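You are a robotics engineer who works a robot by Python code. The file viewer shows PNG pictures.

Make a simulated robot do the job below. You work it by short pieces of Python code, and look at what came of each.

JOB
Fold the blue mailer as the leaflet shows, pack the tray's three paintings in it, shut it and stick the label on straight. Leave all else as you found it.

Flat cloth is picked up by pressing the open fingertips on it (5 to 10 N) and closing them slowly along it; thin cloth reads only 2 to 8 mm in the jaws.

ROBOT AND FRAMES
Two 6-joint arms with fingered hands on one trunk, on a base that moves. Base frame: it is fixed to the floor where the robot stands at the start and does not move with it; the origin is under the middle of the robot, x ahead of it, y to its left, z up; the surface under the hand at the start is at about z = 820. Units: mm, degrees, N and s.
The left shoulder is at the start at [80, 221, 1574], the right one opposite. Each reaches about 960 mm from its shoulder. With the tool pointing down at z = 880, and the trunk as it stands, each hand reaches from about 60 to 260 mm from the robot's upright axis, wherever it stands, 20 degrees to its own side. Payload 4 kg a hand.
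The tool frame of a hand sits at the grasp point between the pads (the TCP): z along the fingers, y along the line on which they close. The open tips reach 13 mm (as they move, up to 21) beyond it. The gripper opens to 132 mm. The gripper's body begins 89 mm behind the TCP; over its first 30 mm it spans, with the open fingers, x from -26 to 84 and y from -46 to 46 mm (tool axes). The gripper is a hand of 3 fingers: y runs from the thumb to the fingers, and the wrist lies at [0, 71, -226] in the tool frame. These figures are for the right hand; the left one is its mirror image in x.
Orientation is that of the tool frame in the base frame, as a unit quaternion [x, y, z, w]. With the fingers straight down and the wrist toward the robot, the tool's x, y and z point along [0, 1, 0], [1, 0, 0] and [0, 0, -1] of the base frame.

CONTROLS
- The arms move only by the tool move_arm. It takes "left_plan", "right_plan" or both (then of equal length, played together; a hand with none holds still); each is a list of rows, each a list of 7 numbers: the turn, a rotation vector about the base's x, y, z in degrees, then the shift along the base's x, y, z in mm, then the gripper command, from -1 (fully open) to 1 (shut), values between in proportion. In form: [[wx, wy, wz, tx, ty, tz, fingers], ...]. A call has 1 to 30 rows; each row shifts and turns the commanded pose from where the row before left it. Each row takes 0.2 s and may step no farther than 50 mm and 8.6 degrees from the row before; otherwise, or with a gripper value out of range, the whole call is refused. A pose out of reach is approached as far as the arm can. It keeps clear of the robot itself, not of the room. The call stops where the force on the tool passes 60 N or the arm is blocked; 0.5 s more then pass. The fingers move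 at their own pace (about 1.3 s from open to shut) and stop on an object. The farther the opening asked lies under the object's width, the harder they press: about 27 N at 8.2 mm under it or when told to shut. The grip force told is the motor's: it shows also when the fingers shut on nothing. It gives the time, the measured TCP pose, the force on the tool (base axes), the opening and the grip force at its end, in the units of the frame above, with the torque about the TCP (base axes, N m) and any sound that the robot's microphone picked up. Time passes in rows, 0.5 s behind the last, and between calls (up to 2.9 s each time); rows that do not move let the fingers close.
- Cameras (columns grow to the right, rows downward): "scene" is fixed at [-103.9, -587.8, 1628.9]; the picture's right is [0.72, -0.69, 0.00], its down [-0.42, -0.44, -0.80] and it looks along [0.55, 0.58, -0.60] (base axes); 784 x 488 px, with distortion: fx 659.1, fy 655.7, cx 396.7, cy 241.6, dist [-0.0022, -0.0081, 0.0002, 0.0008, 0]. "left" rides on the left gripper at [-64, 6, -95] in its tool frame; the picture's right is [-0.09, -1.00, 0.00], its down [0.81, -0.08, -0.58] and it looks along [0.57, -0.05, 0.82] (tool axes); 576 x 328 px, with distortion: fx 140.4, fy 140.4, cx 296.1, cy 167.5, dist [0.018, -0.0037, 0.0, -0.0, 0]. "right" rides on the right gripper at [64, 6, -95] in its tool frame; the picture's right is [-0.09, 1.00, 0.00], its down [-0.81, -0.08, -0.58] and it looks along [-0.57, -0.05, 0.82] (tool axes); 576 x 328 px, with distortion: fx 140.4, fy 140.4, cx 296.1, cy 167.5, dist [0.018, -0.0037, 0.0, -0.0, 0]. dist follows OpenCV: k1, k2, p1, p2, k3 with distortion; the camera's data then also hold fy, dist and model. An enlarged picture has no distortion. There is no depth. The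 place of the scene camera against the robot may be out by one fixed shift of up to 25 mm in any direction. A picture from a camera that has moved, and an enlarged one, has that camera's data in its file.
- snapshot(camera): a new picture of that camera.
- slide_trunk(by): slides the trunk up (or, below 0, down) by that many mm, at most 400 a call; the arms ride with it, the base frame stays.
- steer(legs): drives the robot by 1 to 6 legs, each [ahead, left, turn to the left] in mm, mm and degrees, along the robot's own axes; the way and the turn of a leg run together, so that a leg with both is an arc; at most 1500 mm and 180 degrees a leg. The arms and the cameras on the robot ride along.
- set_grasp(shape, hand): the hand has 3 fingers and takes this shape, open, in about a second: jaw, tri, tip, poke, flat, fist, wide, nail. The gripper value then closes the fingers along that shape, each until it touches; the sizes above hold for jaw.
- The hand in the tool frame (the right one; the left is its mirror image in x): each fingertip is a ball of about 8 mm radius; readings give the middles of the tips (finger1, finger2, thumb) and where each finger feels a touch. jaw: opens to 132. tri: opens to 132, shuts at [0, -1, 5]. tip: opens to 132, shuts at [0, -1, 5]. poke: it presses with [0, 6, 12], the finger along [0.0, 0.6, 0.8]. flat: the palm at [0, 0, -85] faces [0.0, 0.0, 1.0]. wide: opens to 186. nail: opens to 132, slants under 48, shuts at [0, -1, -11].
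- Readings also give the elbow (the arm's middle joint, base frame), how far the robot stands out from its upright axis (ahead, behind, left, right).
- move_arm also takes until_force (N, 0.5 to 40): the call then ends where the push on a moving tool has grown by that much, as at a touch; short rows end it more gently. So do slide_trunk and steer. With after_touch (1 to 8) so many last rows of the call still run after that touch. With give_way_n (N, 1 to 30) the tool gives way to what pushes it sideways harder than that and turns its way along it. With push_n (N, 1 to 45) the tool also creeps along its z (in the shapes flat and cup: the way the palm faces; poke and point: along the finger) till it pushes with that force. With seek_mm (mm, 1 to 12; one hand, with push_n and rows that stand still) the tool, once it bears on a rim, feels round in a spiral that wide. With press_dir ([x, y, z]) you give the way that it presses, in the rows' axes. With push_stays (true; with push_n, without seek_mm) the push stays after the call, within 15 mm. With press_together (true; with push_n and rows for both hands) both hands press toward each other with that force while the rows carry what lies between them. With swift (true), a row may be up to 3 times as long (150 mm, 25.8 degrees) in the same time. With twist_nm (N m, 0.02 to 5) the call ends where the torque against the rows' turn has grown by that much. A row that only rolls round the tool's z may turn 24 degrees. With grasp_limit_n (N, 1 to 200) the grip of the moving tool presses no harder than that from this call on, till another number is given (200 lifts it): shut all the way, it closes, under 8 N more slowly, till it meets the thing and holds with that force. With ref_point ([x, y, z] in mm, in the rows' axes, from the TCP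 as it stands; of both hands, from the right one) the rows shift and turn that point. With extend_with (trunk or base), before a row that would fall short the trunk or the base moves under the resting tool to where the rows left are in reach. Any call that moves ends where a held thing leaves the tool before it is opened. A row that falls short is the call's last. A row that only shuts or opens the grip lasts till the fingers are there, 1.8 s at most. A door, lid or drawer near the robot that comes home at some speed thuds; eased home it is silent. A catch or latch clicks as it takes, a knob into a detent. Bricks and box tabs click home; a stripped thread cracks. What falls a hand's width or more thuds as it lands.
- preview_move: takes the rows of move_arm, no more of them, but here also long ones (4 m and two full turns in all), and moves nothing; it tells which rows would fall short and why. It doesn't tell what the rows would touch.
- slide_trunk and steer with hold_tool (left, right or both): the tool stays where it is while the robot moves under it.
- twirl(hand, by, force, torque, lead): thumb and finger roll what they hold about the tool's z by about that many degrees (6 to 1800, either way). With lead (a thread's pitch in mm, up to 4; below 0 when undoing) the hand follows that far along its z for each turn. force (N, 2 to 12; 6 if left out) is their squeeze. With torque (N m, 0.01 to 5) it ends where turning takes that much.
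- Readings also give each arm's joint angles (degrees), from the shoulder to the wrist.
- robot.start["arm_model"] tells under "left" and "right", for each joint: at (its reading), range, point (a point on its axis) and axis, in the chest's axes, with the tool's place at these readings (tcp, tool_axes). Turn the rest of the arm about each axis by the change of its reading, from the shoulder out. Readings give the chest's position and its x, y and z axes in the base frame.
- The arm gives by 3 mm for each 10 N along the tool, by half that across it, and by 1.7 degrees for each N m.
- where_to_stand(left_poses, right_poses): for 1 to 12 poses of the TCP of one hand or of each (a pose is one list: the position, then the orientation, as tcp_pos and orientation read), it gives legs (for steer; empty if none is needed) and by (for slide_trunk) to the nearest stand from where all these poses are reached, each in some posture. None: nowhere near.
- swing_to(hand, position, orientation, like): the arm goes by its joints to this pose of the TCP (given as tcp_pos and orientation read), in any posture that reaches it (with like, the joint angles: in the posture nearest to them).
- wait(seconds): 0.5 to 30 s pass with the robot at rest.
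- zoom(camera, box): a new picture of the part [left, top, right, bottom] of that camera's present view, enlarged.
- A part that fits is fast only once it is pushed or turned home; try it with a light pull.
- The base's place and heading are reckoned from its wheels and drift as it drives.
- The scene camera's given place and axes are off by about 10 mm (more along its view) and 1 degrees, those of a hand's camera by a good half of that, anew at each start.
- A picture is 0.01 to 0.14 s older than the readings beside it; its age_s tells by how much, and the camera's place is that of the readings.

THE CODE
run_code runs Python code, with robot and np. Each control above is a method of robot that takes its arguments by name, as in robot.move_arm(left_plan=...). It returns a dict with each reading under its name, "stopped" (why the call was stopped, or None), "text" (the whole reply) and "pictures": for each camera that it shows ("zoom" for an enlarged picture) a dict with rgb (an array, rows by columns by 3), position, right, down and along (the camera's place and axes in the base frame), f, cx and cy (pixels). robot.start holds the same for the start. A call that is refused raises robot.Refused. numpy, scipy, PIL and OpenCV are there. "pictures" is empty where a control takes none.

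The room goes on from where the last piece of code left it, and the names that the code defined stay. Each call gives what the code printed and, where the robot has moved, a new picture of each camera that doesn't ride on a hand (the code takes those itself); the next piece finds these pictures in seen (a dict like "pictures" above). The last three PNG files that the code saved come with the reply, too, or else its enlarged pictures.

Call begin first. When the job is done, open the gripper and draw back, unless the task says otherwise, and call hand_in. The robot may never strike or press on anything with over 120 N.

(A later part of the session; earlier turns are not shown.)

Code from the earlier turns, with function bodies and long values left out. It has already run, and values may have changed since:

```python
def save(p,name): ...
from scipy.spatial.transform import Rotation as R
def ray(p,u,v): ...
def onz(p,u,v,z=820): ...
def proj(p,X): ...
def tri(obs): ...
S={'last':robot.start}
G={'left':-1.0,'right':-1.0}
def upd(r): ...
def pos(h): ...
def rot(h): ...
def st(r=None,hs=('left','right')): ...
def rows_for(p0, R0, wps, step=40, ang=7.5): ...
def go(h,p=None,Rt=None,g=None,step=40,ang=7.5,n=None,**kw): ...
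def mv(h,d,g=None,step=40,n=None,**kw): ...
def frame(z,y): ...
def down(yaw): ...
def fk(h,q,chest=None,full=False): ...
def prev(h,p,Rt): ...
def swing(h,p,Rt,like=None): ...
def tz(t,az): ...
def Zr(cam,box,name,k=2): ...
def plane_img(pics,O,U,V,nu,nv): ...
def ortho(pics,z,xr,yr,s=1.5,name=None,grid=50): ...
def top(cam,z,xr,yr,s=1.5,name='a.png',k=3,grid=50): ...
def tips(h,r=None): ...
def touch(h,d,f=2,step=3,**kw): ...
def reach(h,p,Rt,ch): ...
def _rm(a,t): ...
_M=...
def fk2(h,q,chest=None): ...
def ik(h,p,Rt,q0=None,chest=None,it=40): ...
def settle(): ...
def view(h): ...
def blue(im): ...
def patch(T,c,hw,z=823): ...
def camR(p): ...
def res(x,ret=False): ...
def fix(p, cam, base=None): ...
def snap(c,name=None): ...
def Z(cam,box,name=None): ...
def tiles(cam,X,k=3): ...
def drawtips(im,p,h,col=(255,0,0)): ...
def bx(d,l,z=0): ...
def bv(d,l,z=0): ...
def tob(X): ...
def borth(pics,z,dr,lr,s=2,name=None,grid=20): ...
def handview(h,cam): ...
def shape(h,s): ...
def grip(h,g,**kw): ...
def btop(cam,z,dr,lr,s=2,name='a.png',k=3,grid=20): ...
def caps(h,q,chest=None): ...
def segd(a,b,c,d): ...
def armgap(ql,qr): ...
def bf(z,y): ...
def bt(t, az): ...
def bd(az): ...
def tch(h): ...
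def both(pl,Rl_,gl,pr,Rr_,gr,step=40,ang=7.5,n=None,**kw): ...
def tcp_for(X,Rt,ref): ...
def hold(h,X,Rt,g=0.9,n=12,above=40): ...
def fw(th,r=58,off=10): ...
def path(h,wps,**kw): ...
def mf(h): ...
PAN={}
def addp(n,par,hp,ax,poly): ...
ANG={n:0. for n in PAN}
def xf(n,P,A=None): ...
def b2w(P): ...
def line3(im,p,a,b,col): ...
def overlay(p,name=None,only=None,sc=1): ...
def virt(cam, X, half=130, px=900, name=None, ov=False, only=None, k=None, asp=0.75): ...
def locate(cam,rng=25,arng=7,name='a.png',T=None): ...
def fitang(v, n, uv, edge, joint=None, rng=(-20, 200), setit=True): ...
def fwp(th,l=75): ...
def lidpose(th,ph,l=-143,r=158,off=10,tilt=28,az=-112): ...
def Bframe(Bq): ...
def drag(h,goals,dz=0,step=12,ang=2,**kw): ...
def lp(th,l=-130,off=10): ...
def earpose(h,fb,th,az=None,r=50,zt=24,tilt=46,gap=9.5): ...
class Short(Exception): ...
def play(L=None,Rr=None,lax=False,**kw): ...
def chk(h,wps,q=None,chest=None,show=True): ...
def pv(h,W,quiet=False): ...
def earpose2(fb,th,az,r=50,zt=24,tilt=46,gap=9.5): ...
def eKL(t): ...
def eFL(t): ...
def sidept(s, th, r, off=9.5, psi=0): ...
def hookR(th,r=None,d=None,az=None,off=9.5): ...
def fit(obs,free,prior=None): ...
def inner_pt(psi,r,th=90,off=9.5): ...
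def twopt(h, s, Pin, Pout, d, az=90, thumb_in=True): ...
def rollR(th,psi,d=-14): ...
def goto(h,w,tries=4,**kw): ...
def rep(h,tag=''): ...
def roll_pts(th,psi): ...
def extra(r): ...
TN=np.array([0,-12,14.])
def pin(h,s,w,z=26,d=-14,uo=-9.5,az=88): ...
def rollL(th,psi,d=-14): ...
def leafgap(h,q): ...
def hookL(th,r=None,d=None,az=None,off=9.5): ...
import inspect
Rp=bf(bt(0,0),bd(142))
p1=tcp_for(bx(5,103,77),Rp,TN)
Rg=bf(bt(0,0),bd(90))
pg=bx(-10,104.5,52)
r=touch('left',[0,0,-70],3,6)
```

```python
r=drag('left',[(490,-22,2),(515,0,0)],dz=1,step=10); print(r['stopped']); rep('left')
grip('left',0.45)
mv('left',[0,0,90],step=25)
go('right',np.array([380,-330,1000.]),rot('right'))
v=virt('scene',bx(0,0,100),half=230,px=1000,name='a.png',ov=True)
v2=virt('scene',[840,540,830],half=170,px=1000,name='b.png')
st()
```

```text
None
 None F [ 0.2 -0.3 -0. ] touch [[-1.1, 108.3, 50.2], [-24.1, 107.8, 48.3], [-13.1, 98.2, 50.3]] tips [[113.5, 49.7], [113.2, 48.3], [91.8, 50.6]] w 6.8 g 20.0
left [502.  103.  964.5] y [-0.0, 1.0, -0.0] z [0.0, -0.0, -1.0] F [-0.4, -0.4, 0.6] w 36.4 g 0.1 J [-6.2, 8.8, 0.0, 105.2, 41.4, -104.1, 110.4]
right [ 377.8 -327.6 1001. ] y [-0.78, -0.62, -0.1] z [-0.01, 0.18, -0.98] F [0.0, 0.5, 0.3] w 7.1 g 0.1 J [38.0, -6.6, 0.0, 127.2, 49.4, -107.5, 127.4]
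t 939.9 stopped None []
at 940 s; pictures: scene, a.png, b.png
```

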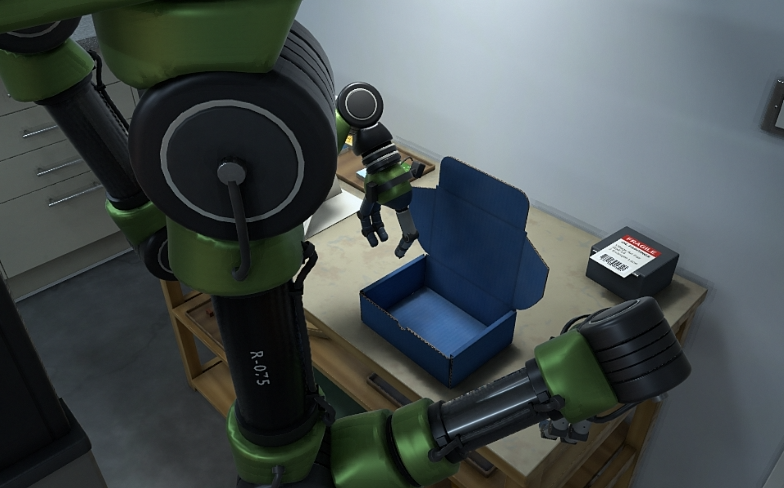

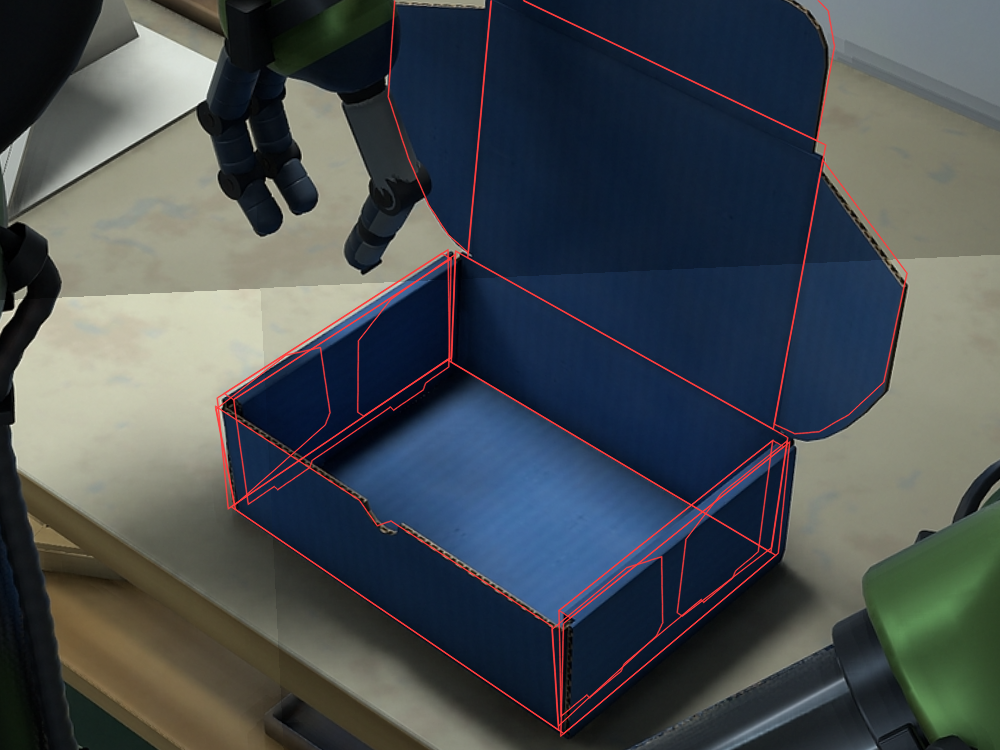

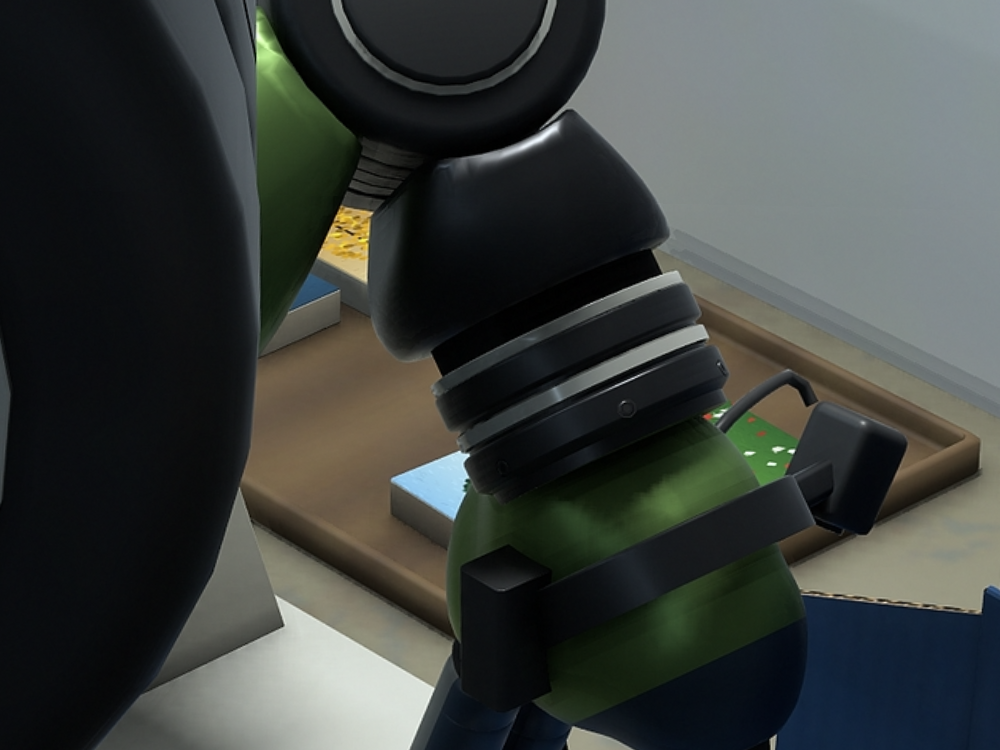

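```python
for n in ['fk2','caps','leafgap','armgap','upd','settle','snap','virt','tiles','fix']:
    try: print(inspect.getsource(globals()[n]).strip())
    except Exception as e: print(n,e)
print(_M['left']['rg'])
t,A,P,Ax=fk2('left',S['last']['left_joint angles']); print(P.round(0),t)
print(S['last']['chest position'])
```

```text
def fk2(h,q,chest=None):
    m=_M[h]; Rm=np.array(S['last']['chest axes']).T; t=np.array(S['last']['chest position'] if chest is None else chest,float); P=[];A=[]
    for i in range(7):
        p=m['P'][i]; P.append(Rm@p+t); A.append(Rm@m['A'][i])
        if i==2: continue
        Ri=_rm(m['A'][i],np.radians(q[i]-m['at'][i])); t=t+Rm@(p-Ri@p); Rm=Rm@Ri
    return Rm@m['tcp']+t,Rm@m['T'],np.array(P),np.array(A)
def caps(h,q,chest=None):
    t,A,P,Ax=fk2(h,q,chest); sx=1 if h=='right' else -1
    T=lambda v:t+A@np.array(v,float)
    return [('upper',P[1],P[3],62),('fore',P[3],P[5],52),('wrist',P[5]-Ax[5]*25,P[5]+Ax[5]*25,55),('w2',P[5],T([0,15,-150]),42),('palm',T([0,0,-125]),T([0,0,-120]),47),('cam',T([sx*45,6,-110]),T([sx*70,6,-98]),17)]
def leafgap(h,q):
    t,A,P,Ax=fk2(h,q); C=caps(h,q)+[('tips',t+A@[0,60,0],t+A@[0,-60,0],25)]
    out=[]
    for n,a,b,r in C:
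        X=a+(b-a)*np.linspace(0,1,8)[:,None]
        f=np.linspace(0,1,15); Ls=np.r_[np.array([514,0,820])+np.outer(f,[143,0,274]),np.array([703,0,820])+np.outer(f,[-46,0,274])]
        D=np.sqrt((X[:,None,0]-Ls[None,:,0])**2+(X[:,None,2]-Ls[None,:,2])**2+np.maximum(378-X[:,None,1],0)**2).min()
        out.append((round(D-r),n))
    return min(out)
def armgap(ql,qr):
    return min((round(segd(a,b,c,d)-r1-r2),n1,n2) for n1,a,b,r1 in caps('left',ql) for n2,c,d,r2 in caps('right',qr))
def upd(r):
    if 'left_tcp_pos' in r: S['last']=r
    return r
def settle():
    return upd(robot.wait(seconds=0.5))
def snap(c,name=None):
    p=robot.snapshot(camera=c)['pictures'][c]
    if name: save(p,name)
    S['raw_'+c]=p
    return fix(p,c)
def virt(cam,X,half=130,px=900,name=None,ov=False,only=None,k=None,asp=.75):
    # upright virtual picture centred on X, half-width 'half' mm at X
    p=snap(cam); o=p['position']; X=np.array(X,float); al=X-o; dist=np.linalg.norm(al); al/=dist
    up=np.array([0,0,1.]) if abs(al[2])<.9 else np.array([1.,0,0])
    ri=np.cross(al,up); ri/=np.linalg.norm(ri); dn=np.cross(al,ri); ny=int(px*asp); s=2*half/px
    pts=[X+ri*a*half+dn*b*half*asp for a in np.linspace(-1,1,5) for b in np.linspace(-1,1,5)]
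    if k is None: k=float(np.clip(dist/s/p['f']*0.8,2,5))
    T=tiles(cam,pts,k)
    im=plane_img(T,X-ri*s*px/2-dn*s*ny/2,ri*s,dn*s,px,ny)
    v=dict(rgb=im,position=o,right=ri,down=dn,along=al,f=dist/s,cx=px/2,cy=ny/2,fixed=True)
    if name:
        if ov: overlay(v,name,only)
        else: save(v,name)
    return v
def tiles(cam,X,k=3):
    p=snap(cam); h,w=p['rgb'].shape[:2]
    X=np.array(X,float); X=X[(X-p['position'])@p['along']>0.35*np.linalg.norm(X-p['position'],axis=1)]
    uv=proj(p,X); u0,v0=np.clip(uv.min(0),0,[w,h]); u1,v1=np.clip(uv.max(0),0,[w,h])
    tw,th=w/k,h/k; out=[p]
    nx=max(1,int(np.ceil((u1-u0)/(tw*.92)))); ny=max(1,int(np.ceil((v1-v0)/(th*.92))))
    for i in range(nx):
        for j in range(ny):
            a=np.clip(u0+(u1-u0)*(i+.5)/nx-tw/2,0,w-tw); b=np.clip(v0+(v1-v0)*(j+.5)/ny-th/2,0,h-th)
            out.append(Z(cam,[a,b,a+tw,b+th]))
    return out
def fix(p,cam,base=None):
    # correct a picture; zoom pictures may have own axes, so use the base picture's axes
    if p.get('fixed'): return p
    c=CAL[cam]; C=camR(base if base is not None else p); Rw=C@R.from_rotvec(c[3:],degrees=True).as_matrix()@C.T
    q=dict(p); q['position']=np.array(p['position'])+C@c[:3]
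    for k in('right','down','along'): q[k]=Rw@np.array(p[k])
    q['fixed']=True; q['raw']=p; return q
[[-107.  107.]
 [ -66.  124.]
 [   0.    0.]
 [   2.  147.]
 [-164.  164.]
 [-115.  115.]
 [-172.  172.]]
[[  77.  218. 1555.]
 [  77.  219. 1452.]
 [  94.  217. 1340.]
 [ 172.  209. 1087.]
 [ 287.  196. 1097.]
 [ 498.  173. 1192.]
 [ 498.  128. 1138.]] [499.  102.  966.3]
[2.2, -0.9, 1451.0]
at 940 s; pictures: none, as the robot has not moved
```

```python
Rv=frame(tz(35,35),[np.cos(np.radians(35)),np.sin(np.radians(35)),0.3])
W=[(np.array([500,130,1060.]),down(80)),(np.array([560,180,1150.]),frame(tz(25,40),bd(60))),(np.array([690,280,1180.]),frame(tz(35,45),bd(45)))]
qs=chk('left',W)
for q in qs: print(leafgap('left',q))
# lid clearance: lid at x~600-620, y<=160, top z 1110
```

```text
[-15. 130. 240.] [  -2.3   16.7    0.   111.8   49.5 -115.   112.6] 46.4
[ 45. 180. 330.] [  -4.1   28.1    0.   117.8   31.  -115.    88. ] 150.7
[175. 280. 360.] [   1.3   43.4    0.    91.8    5.4 -115.    47.6] 140.3
(200, 'tips')
(187, 'tips')
(164, 'tips')
at 940 s; pictures: none, as the robot has not moved
```

```python
def camax(h,q,chest=None):
    t,A,P,Ax=fk2(h,q,chest); sx=-1 if h=='left' else 1
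    return t+A@np.array([64*sx,6,-95]), A@np.array([-.57*sx,-.05,.82])
q0=np.array(S['last']['left_joint angles'])
for q1 in ([5,35,0,100,10,-80,30],[8,40,0,95,0,-85,0],[8,40,0,95,0,-85,-30],[8,40,0,95,20,-85,60]):
    t,A,P,Ax=fk2('left',q1); c,al=camax('left',q1); d=np.array([840,580,830])-c
    print(q1,t.round(),A[:,2].round(2),A[:,1].round(2),'cam',c.round(),al.round(2),'off',np.degrees(np.arccos(al@d/np.linalg.norm(d))).round(),leafgap('left',q1))
for f in np.linspace(0,1,6):
    q=q0+(np.array([8,40,0,95,0,-85,0])-q0)*f; print(fk2('left',q)[0].round(),leafgap('left',q))
```

```text
[5, 35, 0, 100, 10, -80, 30] [ 816.  293. 1318.] [ 1.   0.3 -0. ] [-0.1  0.5  0.9] cam [ 740.  216. 1357.] [ 0.7  0.7 -0.3] off 40.0 (212, 'palm')
[8, 40, 0, 95, 0, -85, 0] [ 834.  325. 1334.] [1.  0.1 0. ] [-0. -0.  1.] cam [ 749.  249. 1340.] [ 0.7  0.7 -0.1] off 59.0 (209, 'palm')
[8, 40, 0, 95, 0, -85, -30] [ 833.  279. 1325.] [ 1.  -0.2 -0.1] [-0.  -0.4  0.9] cam [ 727.  237. 1312.] [0.9 0.4 0.1] off 73.0 (209, 'palm')
[8, 40, 0, 95, 20, -85, 60] [ 815.  323. 1289.] [ 0.8  0.4 -0.3] [-0.2  0.8  0.5] cam [ 765.  267. 1376.] [ 0.4  0.5 -0.8] off 19.0 (217, 'palm')
[499. 102. 966.] (199, 'wrist')
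[ 604.  147. 1008.] (148, 'tips')
[ 694.  196. 1075.] (113, 'tips')
[ 763.  244. 1159.] (155, 'palm')
[ 808.  287. 1249.] (169, 'palm')
[ 834.  325. 1334.] (209, 'palm')
at 940 s; pictures: none, as the robot has not moved
```

```python
q1=np.array([8,38,0,92,25,-92,80.])
for f in np.linspace(0,1,6):
    q=q0+(q1-q0)*f; t,A,_,_=fk2('left',q); c,al=camax('left',q); print(t.round(),A[:,2].round(2),leafgap('left',q),c.round(),al.round(2))
mv('left',[-20,60,70])
t,A,_,_=fk2('left',q1)
qa=np.array(S['last']['left_joint angles']); qm=np.array([2,25,0,112,30,-100,90.])
tm,Am,_,_=fk2('left',qm); print(tm)
W=[(tm,R.from_matrix(Am),G['left'],None),(t,R.from_matrix(A),G['left'],None)]
print(pv('left',W))
```

```text
[499. 102. 966.] [ 0. -0. -1.] (199, 'wrist') [ 563.  108. 1062.] [-0.6 -0.1 -0.8]
[568. 130. 997.] [ 0.2  0.  -1. ] (166, 'tips') [ 615.  134. 1101.] [-0.4 -0.  -0.9]
[ 632.  166. 1035.] [ 0.3  0.1 -0.9] (127, 'tips') [ 663.  164. 1145.] [-0.3  0.  -1. ]
[ 689.  208. 1081.] [ 0.4  0.2 -0.9] (89, 'tips') [ 703.  198. 1195.] [-0.1  0.1 -1. ]
[ 738.  255. 1135.] [ 0.6  0.2 -0.8] (87, 'tips') [ 737.  235. 1248.] [-0.   0.2 -1. ]
[ 777.  306. 1196.] [ 0.6  0.3 -0.7] (138, 'tips') [ 763.  274. 1305.] [ 0.1  0.3 -0.9]
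!! ['left hand out of reach, approached as far as the arm can: row 3 (row 3: joint 5 at its end (1 is at the shoulder); short by 20.0 mm and 0.0 degrees)']
Traceback (most recent call last):
  File "code130", line 4, in <module>
    mv('left',[-20,60,70])
    ~~^^^^^^^^^^^^^^^^^^^^
  File "code4", line 41, in mv
    return go(h,pos(h)+np.array(d,float),None,g,step,n=n,**kw)
  File "code4", line 39, in go
    return play(**{('L' if h=='left' else 'Rr'):rows},**kw)
  File "code70", line 13, in play
    if not lax: raise Short(short[0])
                ^^^^^^^^^^^^^^^^^^^^^
Short: left hand out of reach, approached as far as the arm can: row 3 (row 3: joint 5 at its end (1 is at the shoulder); short by 20.0 mm and 0.0 degrees)
at 941 s; pictures: scene
```

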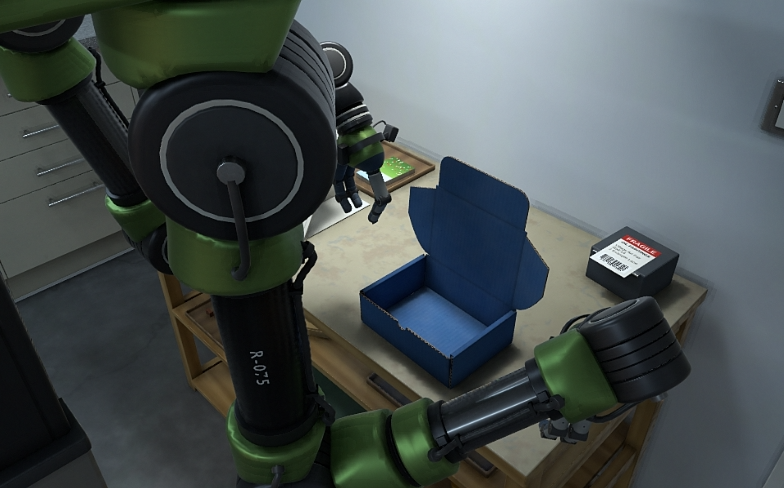

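```python
def boxpts(names=None,n=7):
    out=[]
    for nm in (names or ['Lid','T','DL','DR','F','K','SL','SR']):
        P=PAN[nm][3]; c=P.mean(0); pts=[]
        for i in range(len(P)):
            for f in np.linspace(0,1,n):
                e=P[i]+(P[(i+1)%len(P)]-P[i])*f
                for g in (1,.66,.33): pts.append(c+(e-c)*g)
        out.append(b2w(xf(nm,np.array(pts))))
    return np.concatenate(out)
def handcaps(h,q,chest=None,w=None):
    t,A,P,Ax=fk2(h,q,chest); w=S['last'][h+'_grip_width'] if w is None else w
    T=lambda v:t+A@np.array(v,float); k=max(50,w/2+25)
    C=caps(h,q,chest)
    for x in (-12,12):
        C+=[('f',T([x,w/2+8,5]),T([x,k,-35]),10),('f',T([x,k,-35]),T([x,30,-95]),12)]
    C+=[('th',T([0,-w/2-8,5]),T([0,-k,-35]),10),('th',T([0,-k,-35]),T([0,-30,-95]),12)]
    return C
def ptgap(C,X):
    out=[]
    for n,a,b,r in C:
        ab=b-a; f=np.clip((X-a)@ab/(ab@ab),0,1); out.append((round(float(np.linalg.norm(X-a-f[:,None]*ab,axis=1).min()-r)),n))
    return min(out)
def jw(h,qs,n=5,show=True):
    q=np.array(S['last'][h+'_joint angles'],float); W=[]; X=boxpts()
    for q1 in qs:
        q1=np.array(q1,float); m=max(1,int(np.ceil(np.abs(q1-q).max()/12))) if n is None else n
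        for f in np.linspace(0,1,m+1)[1:]:
            qq=q+(q1-q)*f; t,A,_,_=fk2(h,qq); W.append((t,R.from_matrix(A),G[h],None))
            if show: print(t.round(),A[:,2].round(2),leafgap(h,qq),ptgap(handcaps(h,qq),X))
        q=q1
    return W
settle()
ANG['Lid']=-6
print(S['last']['left_joint angles'])
W=jw('left',[[6,15,0,115,35,-108,100],[6,32,0,105,28,-98,90],q1],n=3)
```

```text
[0.3, 9.5, 0.0, 114.4, 45.5, -115.2, 113.1]
[ 516.  173. 1036.] [ 0.1  0.  -1. ] (152, 'tips') (90, 'f')
[ 547.  199. 1052.] [ 0.2  0.1 -1. ] (121, 'tips') (65, 'th')
[ 576.  228. 1071.] [ 0.3  0.2 -0.9] (90, 'tips') (66, 'th')
[ 627.  240. 1107.] [ 0.4  0.2 -0.9] (65, 'tips') (90, 'th')
[ 675.  253. 1150.] [ 0.5  0.2 -0.8] (70, 'tips') (121, 'th')
[ 718.  265. 1197.] [ 0.6  0.3 -0.7] (113, 'tips') (169, 'th')
[ 739.  278. 1197.] [ 0.6  0.3 -0.7] (118, 'tips') (185, 'th')
[ 759.  292. 1196.] [ 0.6  0.3 -0.7] (127, 'tips') (202, 'th')
[ 777.  306. 1196.] [ 0.6  0.3 -0.7] (138, 'tips') (213, 'palm')
at 942 s; pictures: scene
```

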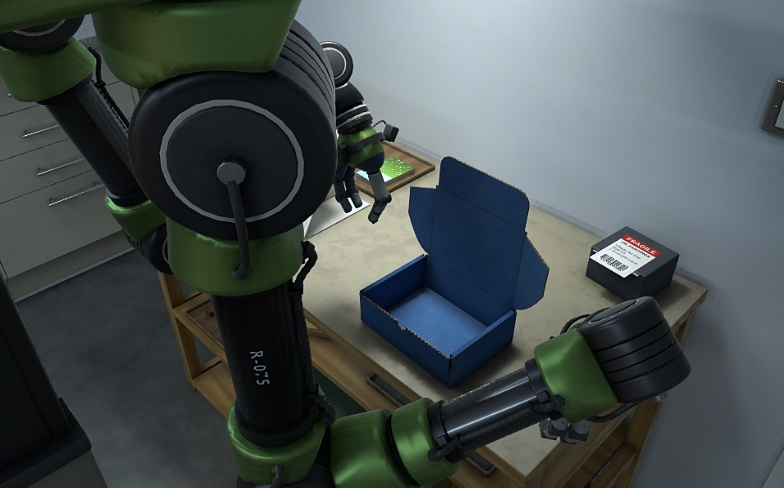

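```python
r=path('left',W,step=35,ang=7); st()
p=snap('left','a.png')
top('left',840,(700,980),(370,780),s=2.2,name='b.png',k=5,grid=50);
v2=virt('scene',[840,540,830],half=170,px=1000,name='c.png')
```

```text
left [ 779.8  307.1 1195.6] y [-0.18, 0.94, 0.3] z [0.65, 0.34, -0.68] F [0.4, -0.1, -0.8] w 36.4 g 0.0 J [7.9, 37.7, 0.0, 93.2, 24.8, -92.6, 80.2]
right [ 377.1 -326.3 1000.7] y [-0.78, -0.62, -0.1] z [-0.01, 0.18, -0.98] F [0.0, 0.0, -0.6] w 7.1 g 0.1 J [38.1, -6.7, 0.0, 127.3, 49.5, -107.5, 127.4]
t 946.0 stopped None []
at 946 s; pictures: scene, a.png, b.png, c.png
```

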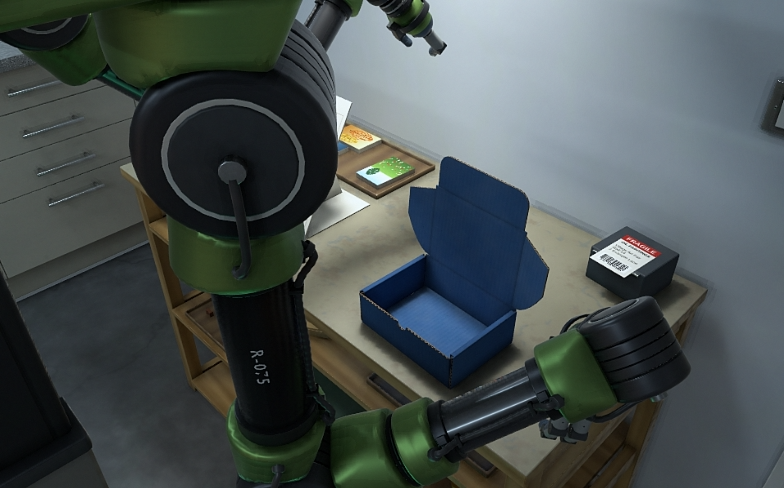

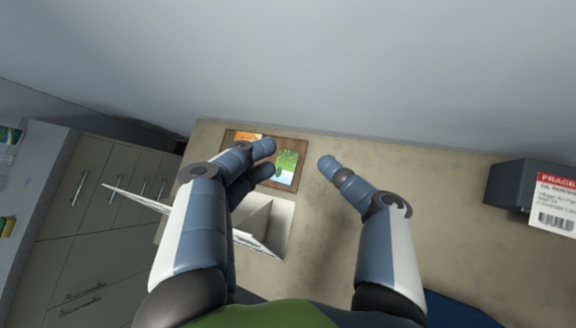

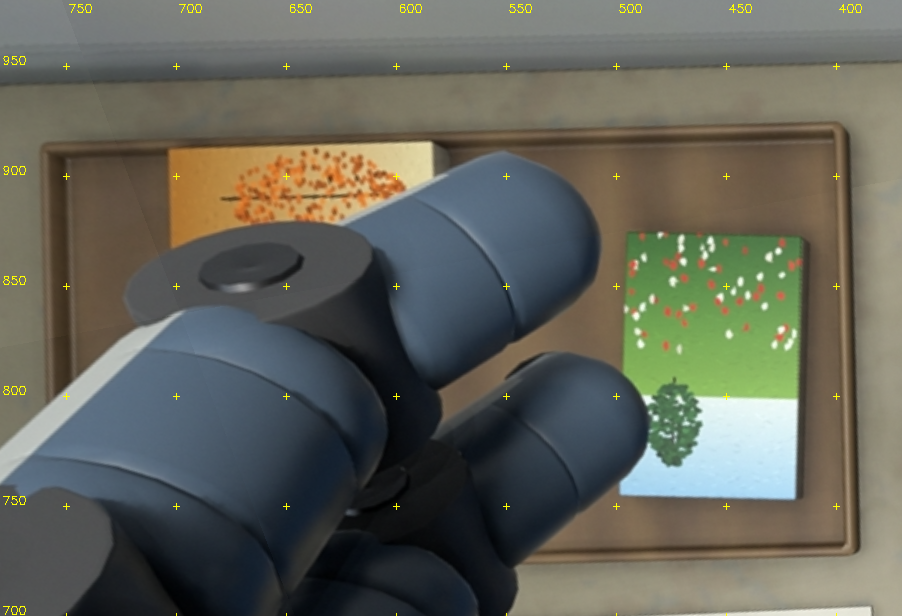

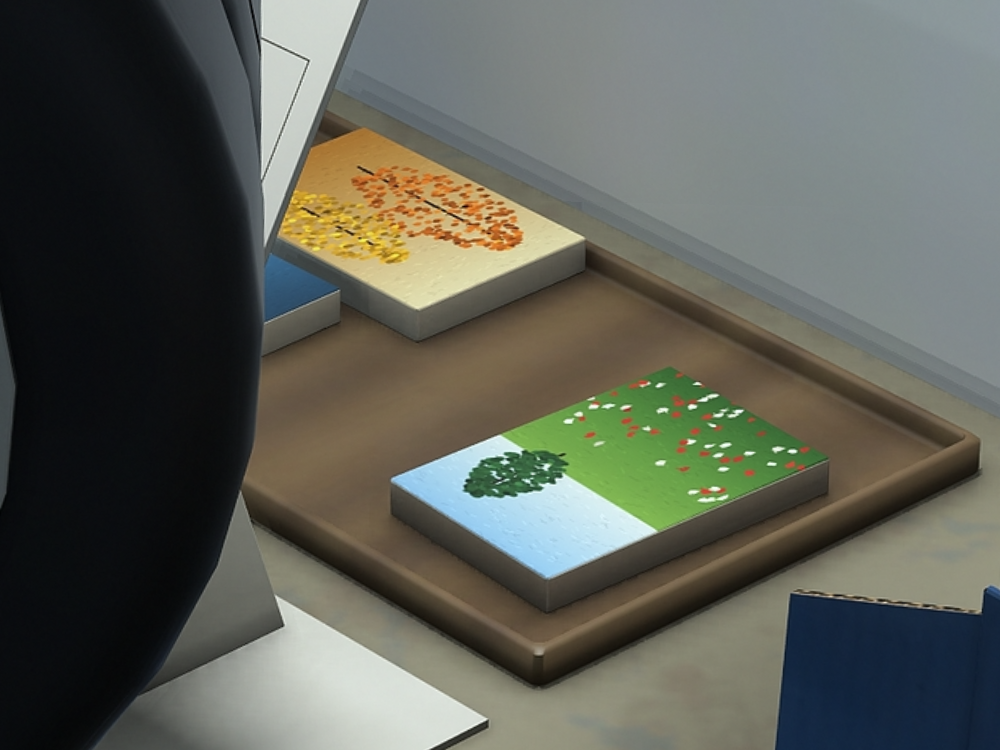

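```python
grip('left',-1.0)
p=snap('left','a.png')
top('left',840,(700,980),(370,780),s=2.2,name='b.png',k=5,grid=50);
vl=virt('left',[680,600,930],half=330,px=1000,name='c.png')
```

```text
at 948 s; pictures: scene, a.png, b.png, c.png
```

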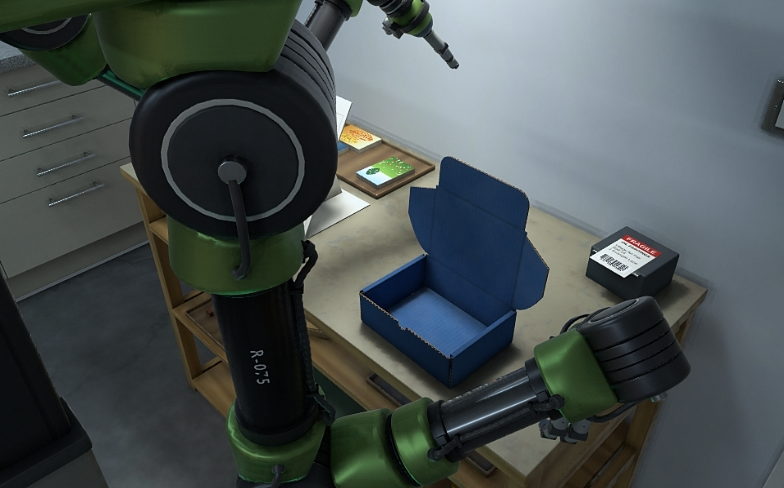

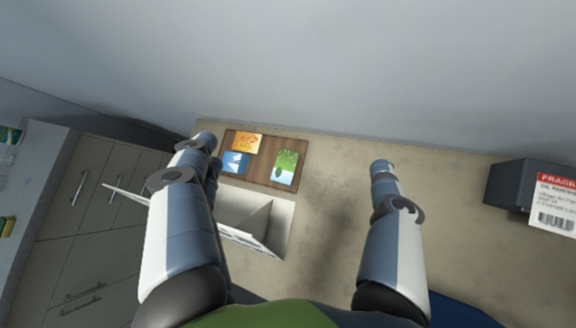

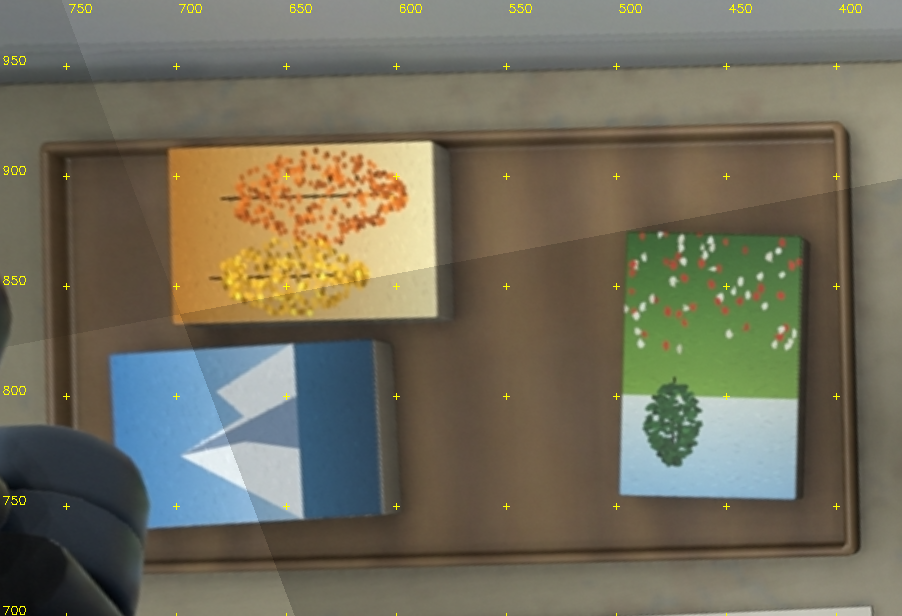

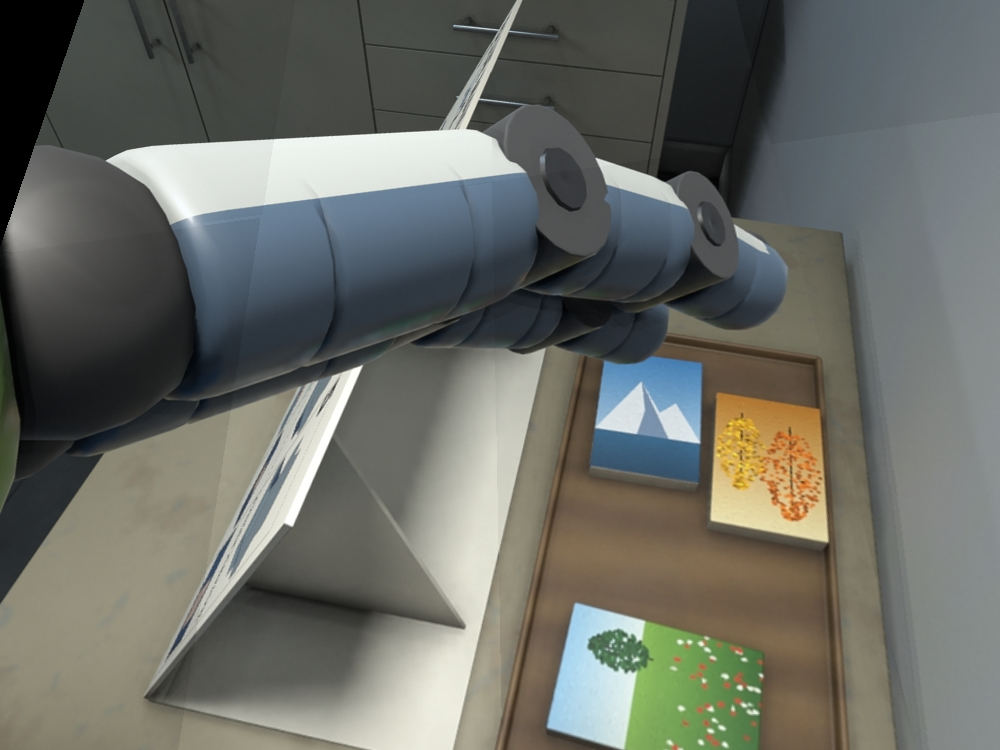

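```python
PT={'green':dict(c=np.array([813.9,456.4]),a=-1.5),'orange':dict(c=np.array([874.3,642.3]),a=91.5),'blue':dict(c=np.array([782.6,668.]),a=93.)}
zs=Z('scene',[310,80,410,142],'a.png')
Lv1=snap('left')
z1=Z('left',[60,150,330,304],'b.png')
print(Lv1['position'])
Z('right',[0,0,576,328],'c.png');
```

```text
[ 761.8  275.7 1311.3]
at 948 s; pictures: a.png, b.png, c.png
```

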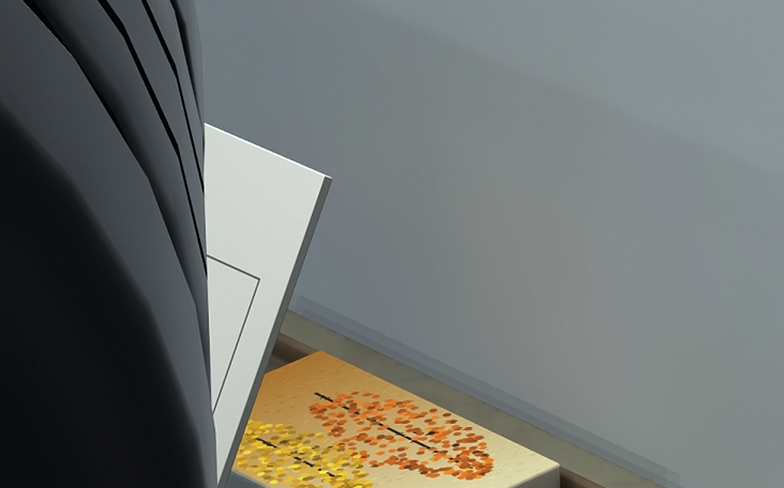

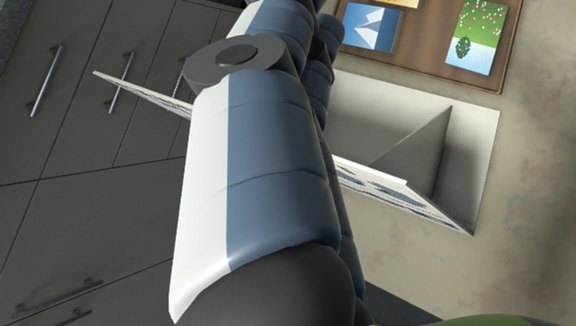

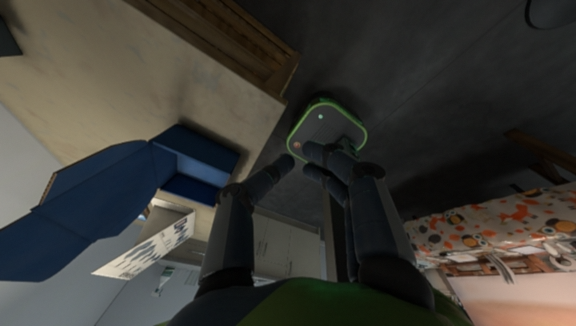

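```python
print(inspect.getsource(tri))
Xn=tri([(zs,(328,177)),(z1,(405,180))]) if True else None
print(Xn)
zt=float(np.ravel(Xn[0] if isinstance(Xn,tuple) else Xn)[2])
print('far top',onz(z1,94,71,zt),'foot',onz(z1,473,236,822),onz(z1,500,110,822),'gusset',onz(z1,452,105,822))
vr=virt('right',[100,700,300],half=900,px=1100,name='a.png',k=3)
```

```text
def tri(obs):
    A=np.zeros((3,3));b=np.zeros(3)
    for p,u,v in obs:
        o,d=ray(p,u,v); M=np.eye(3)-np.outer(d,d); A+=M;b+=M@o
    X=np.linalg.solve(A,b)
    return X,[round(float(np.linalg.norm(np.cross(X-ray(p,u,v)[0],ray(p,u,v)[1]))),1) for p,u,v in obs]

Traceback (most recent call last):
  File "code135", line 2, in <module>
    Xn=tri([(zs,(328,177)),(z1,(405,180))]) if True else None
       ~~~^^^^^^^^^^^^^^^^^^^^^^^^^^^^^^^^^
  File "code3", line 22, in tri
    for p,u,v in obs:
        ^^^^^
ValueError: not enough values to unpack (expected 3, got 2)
at 948 s; pictures: none, as the robot has not moved
```

```python
Xn,e=tri([(zs,328,177),(z1,405,180)]); print(Xn,e)
zt=Xn[2]
print('far top',onz(z1,94,71,zt),'foot',onz(z1,473,236,822),onz(z1,500,110,822),'gusset',onz(z1,452,105,822))
vr=virt('right',[100,700,300],half=900,px=1100,name='a.png',k=3)
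```

```text
[ 663.3  386.5 1084.8] [1.3, 1.3]
far top [ 642.8  810.  1084.8] foot [508.9 380.1 822. ] [704.  388.8 822. ] gusset [688.7 472.1 822. ]
at 948 s; pictures: a.png
```

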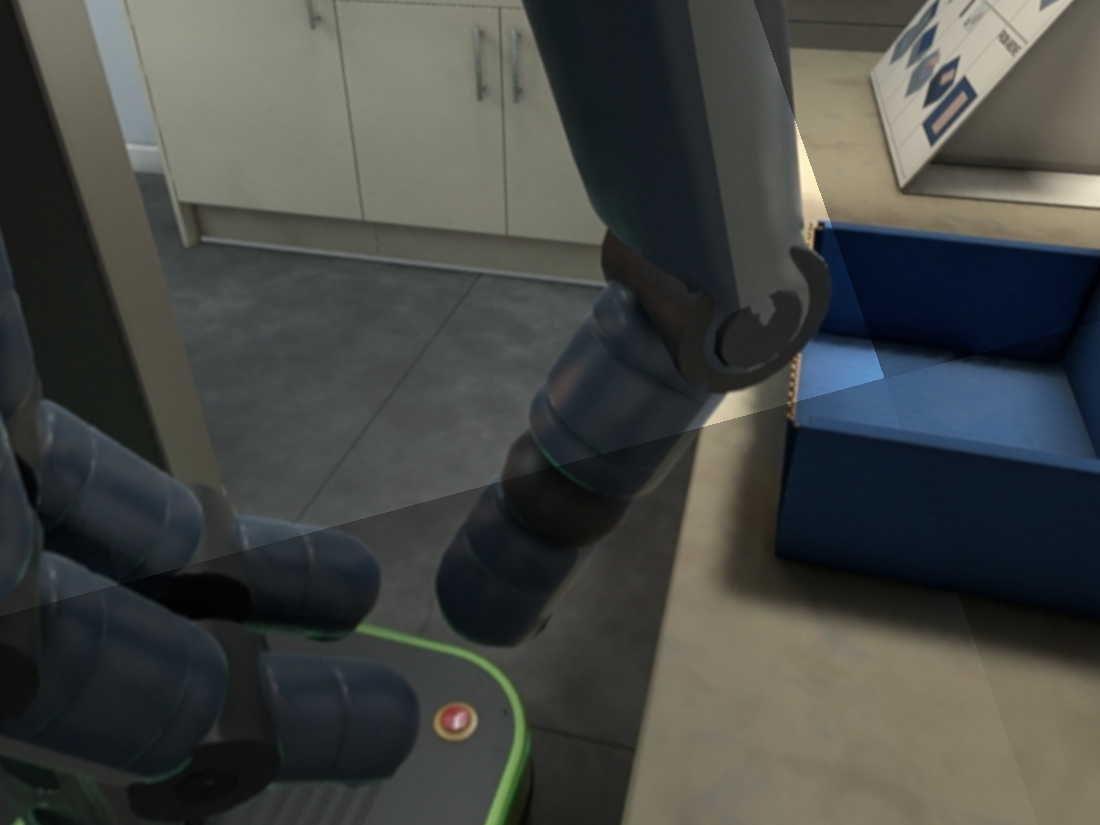

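```python
for uv in [(200,243),(600,285)]: print('cab foot',onz(vr,*uv,0))
for uv in [(625,820),(700,430)]: print('table edge',onz(vr,*uv,820))
print('table left',onz(vr,800,48,820),onz(vr,880,52,820))
for uv in [(528,740),(490,820),(460,648),(360,627)]: print('base',onz(vr,*uv,200),onz(vr,*uv,300))
grip('right',-1.0)
top('right',0,(-1500,600),(-1200,1800),s=0.4,name='a.png',k=2,grid=250)
v=virt('right',[-900,300,400],half=1400,px=1100,name='b.png',k=2)
```

```text
cab foot [-1350.9  1721.8     0. ]
cab foot [ -62.5 1781.6    0. ]
table edge [ 399.8 -247.9  820. ]
table edge [393.  -19.4 820. ]
table left [401.1 991.1 820. ] [514.1 995.6 820. ]
base [224.4 175.7 200. ] [246.3 110.6 300. ]
base [214.   70.1 200. ] [237.1  16.8 300. ]
base [ 97.6 281.7 200. ] [133.7 204.7 300. ]
base [-45.  277.7 200. ] [  7.1 201.1 300. ]
at 950 s; pictures: scene, a.png, b.png
```

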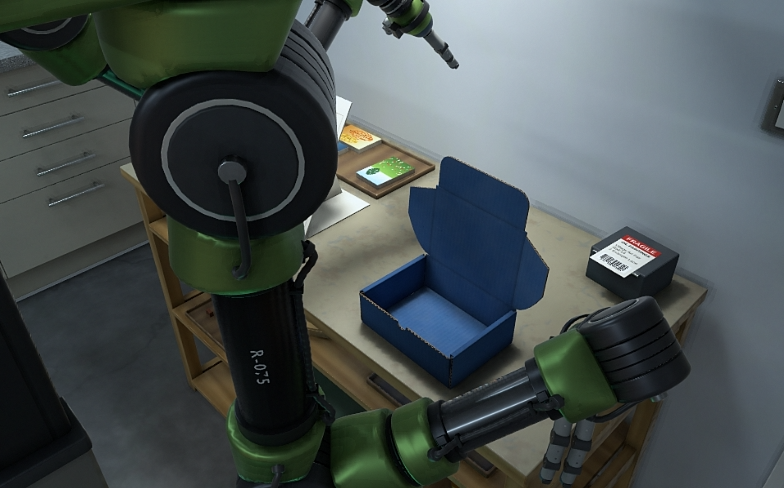

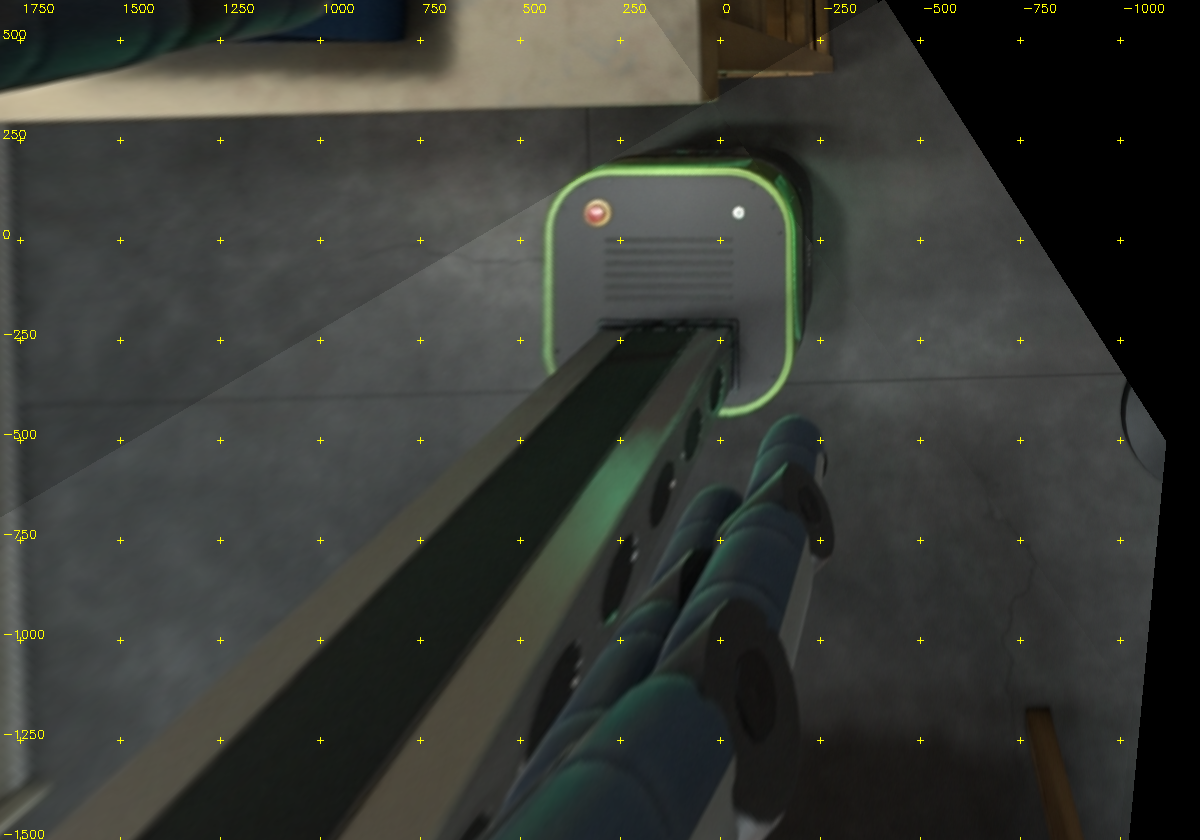

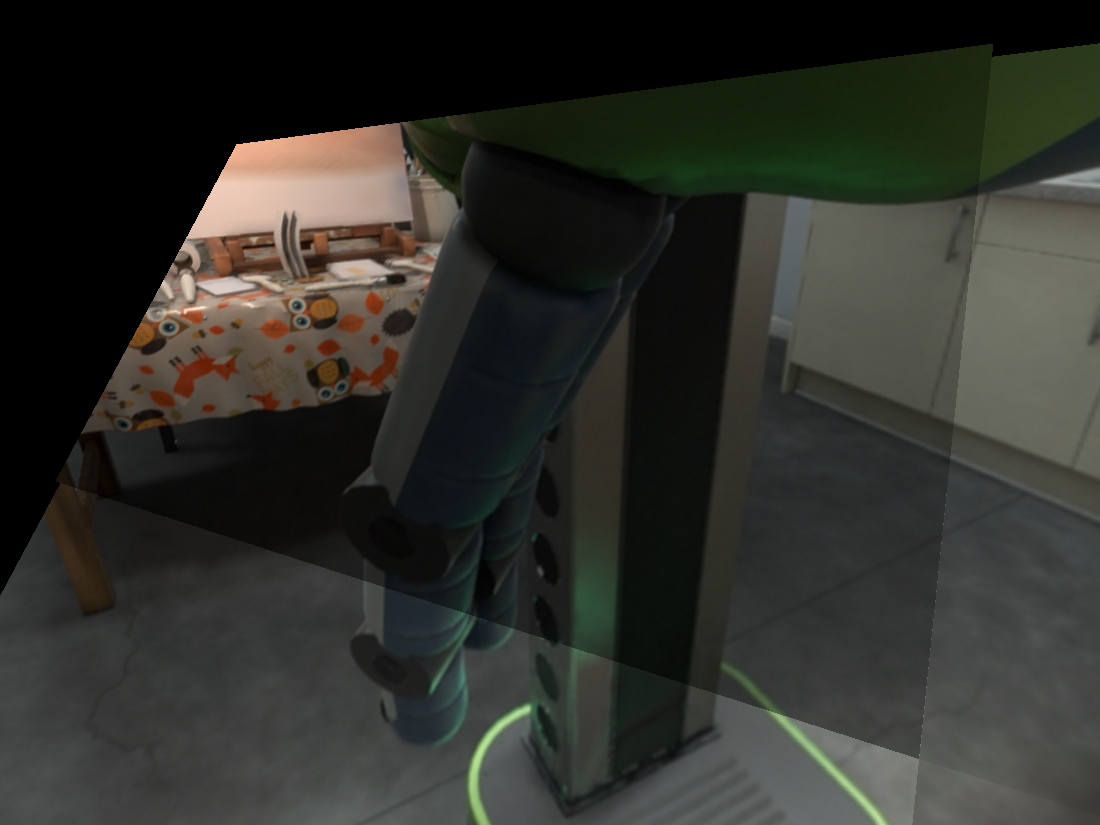

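```python
import contextlib
@contextlib.contextmanager
def stance(x,y,hd,z):
    old=S['last']; new=dict(old); Rz=R.from_euler('z',hd,degrees=True).as_matrix()
    new['chest axes']=Rz.T.tolist(); new['chest position']=[x,y,z]; S['last']=new
    try: yield
    finally: S['last']=old
def leafpts():
    a,b,c,d=map(np.array,([509,380,822.],[489,804,822.],[663,386,1086.],[643,810,1086.]))
    f=np.linspace(0,1,30); X=[(a+(b-a)*u)*(1-v)+(c+(d-c)*u)*v for u in np.linspace(0,1,43) for v in f]
    for u in (.2,.8):
        t=(a+(b-a)*u)*.35+(c+(d-c)*u)*.65; e=np.array([690,472,822.])+(u-.2)*(b-a)
        X+=[t+(e-t)*v for v in f]
    return np.array(X)
LP=leafpts()
def gaps(h,q,w=None):
    C=handcaps(h,q,w=w)
    return ptgap(C,LP),ptgap(C,boxpts()),round(min(958-max(a[0],b[0])-r for n,a,b,r in C))
for ys in (640,720,790):
  for zc in (1480,1520,1560):
    with stance(100,ys,-88.3,zc):
        for nm in ('orange','blue','green'):
          for t in (0,):
            Rt=frame(tz(t,0),bd(91)); p=np.r_[PT[nm]['c'],840]
            q,e=ik('left',p,Rt,[85,30,0,40,40,-40,100])
            print(ys,zc,nm,q.round(),round(e,1),gaps('left',q,132))
```

```text
640 1480 orange [103.  36.   0.  37.  39. -85.  69.] 0.0 ((20, 'fore'), (451, 'upper'), -3)
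640 1480 blue [107.  18.   0.  67.  38. -98.  72.] 13.4 ((-42, 'fore'), (437, 'upper'), 86)
640 1480 green [ 83.  19.   0.  65.  40. -82.  91.] 0.0 ((-39, 'fore'), (292, 'th'), 57)
640 1520 orange [103.  45.   0.  13.  41. -73.  59.] 6.2 ((72, 'fore'), (467, 'th'), 2)
640 1520 blue [107.  20.   0.  56.  37. -92.  67.] 13.6 ((-22, 'fore'), (438, 'th'), 86)
640 1520 green [ 83.  21.   0.  55.  41. -76.  86.] 0.0 ((-17, 'fore'), (292, 'th'), 57)
640 1560 orange [103.  53.   0.  12.  44. -59.  48.] 26.8 ((180, 'fore'), (544, 'upper'), -100)
640 1560 blue [107.  24.   0.  43.  37. -84.  61.] 13.7 ((0, 'fore'), (438, 'th'), 86)
640 1560 green [ 83.  25.   0.  41.  43. -68.  78.] 0.0 ((9, 'fore'), (292, 'th'), 57)
720 1480 orange [ 95.  32.   0.  44.  40. -83.  77.] 0.0 ((6, 'fore'), (470, 'th'), -3)
720 1480 blue [ 99.  14.   0.  72.  39. -93.  80.] 0.0 ((-46, 'fore'), (449, 'th'), 89)
720 1480 green [ 74.  21.   0.  62.  40. -75.  97.] 0.0 ((-34, 'fore'), (292, 'th'), 57)
720 1520 orange [ 95.  39.   0.  23.  42. -73.  68.] 0.0 ((55, 'fore'), (470, 'th'), -3)
720 1520 blue [ 99.  16.   0.  62.  39. -87.  75.] 0.0 ((-29, 'fore'), (449, 'th'), 89)
720 1520 green [ 74.  24.   0.  51.  42. -69.  91.] 0.0 ((-10, 'fore'), (292, 'th'), 57)
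720 1560 orange [ 95.  43.   0.  12.  44. -64.  61.] 108.3 ((85, 'fore'), (465, 'th'), 5)
720 1560 blue [ 99.  19.   0.  50.  40. -81.  70.] 0.0 ((-9, 'fore'), (449, 'th'), 89)
720 1560 green [ 74.  29.   0.  34.  45. -60.  83.] 0.0 ((19, 'fore'), (292, 'th'), 57)
790 1480 orange [ 88.  31.   0.  46.  41. -79.  83.] 0.0 ((4, 'fore'), (470, 'th'), -3)
790 1480 blue [ 91.  13.   0.  74.  40. -88.  87.] 0.0 ((-47, 'fore'), (449, 'th'), 89)
790 1480 green [ 67.  26.   0.  55.  40. -68. 101.] 0.0 ((-25, 'fore'), (292, 'th'), 57)
790 1520 orange [ 88.  38.   0.  27.  43. -70.  74.] 0.0 ((49, 'fore'), (470, 'th'), -3)
790 1520 blue [ 91.  15.   0.  65.  40. -83.  82.] 0.0 ((-31, 'fore'), (449, 'th'), 89)
790 1520 green [ 67.  29.   0.  42.  42. -61.  95.] 0.0 ((2, 'fore'), (292, 'th'), 57)
790 1560 orange [ 87.  41.   0.  14.  47. -61.  66.] 17.9 ((77, 'fore'), (463, 'th'), 10)
790 1560 blue [ 91.  18.   0.  53.  41. -76.  76.] 0.0 ((-12, 'fore'), (449, 'th'), 89)
790 1560 green [ 67.  41.   0.  12.  52. -49.  78.] 2.4 ((45, 'fore'), (291, 'th'), 59)
at 950 s; pictures: none, as the robot has not moved
```

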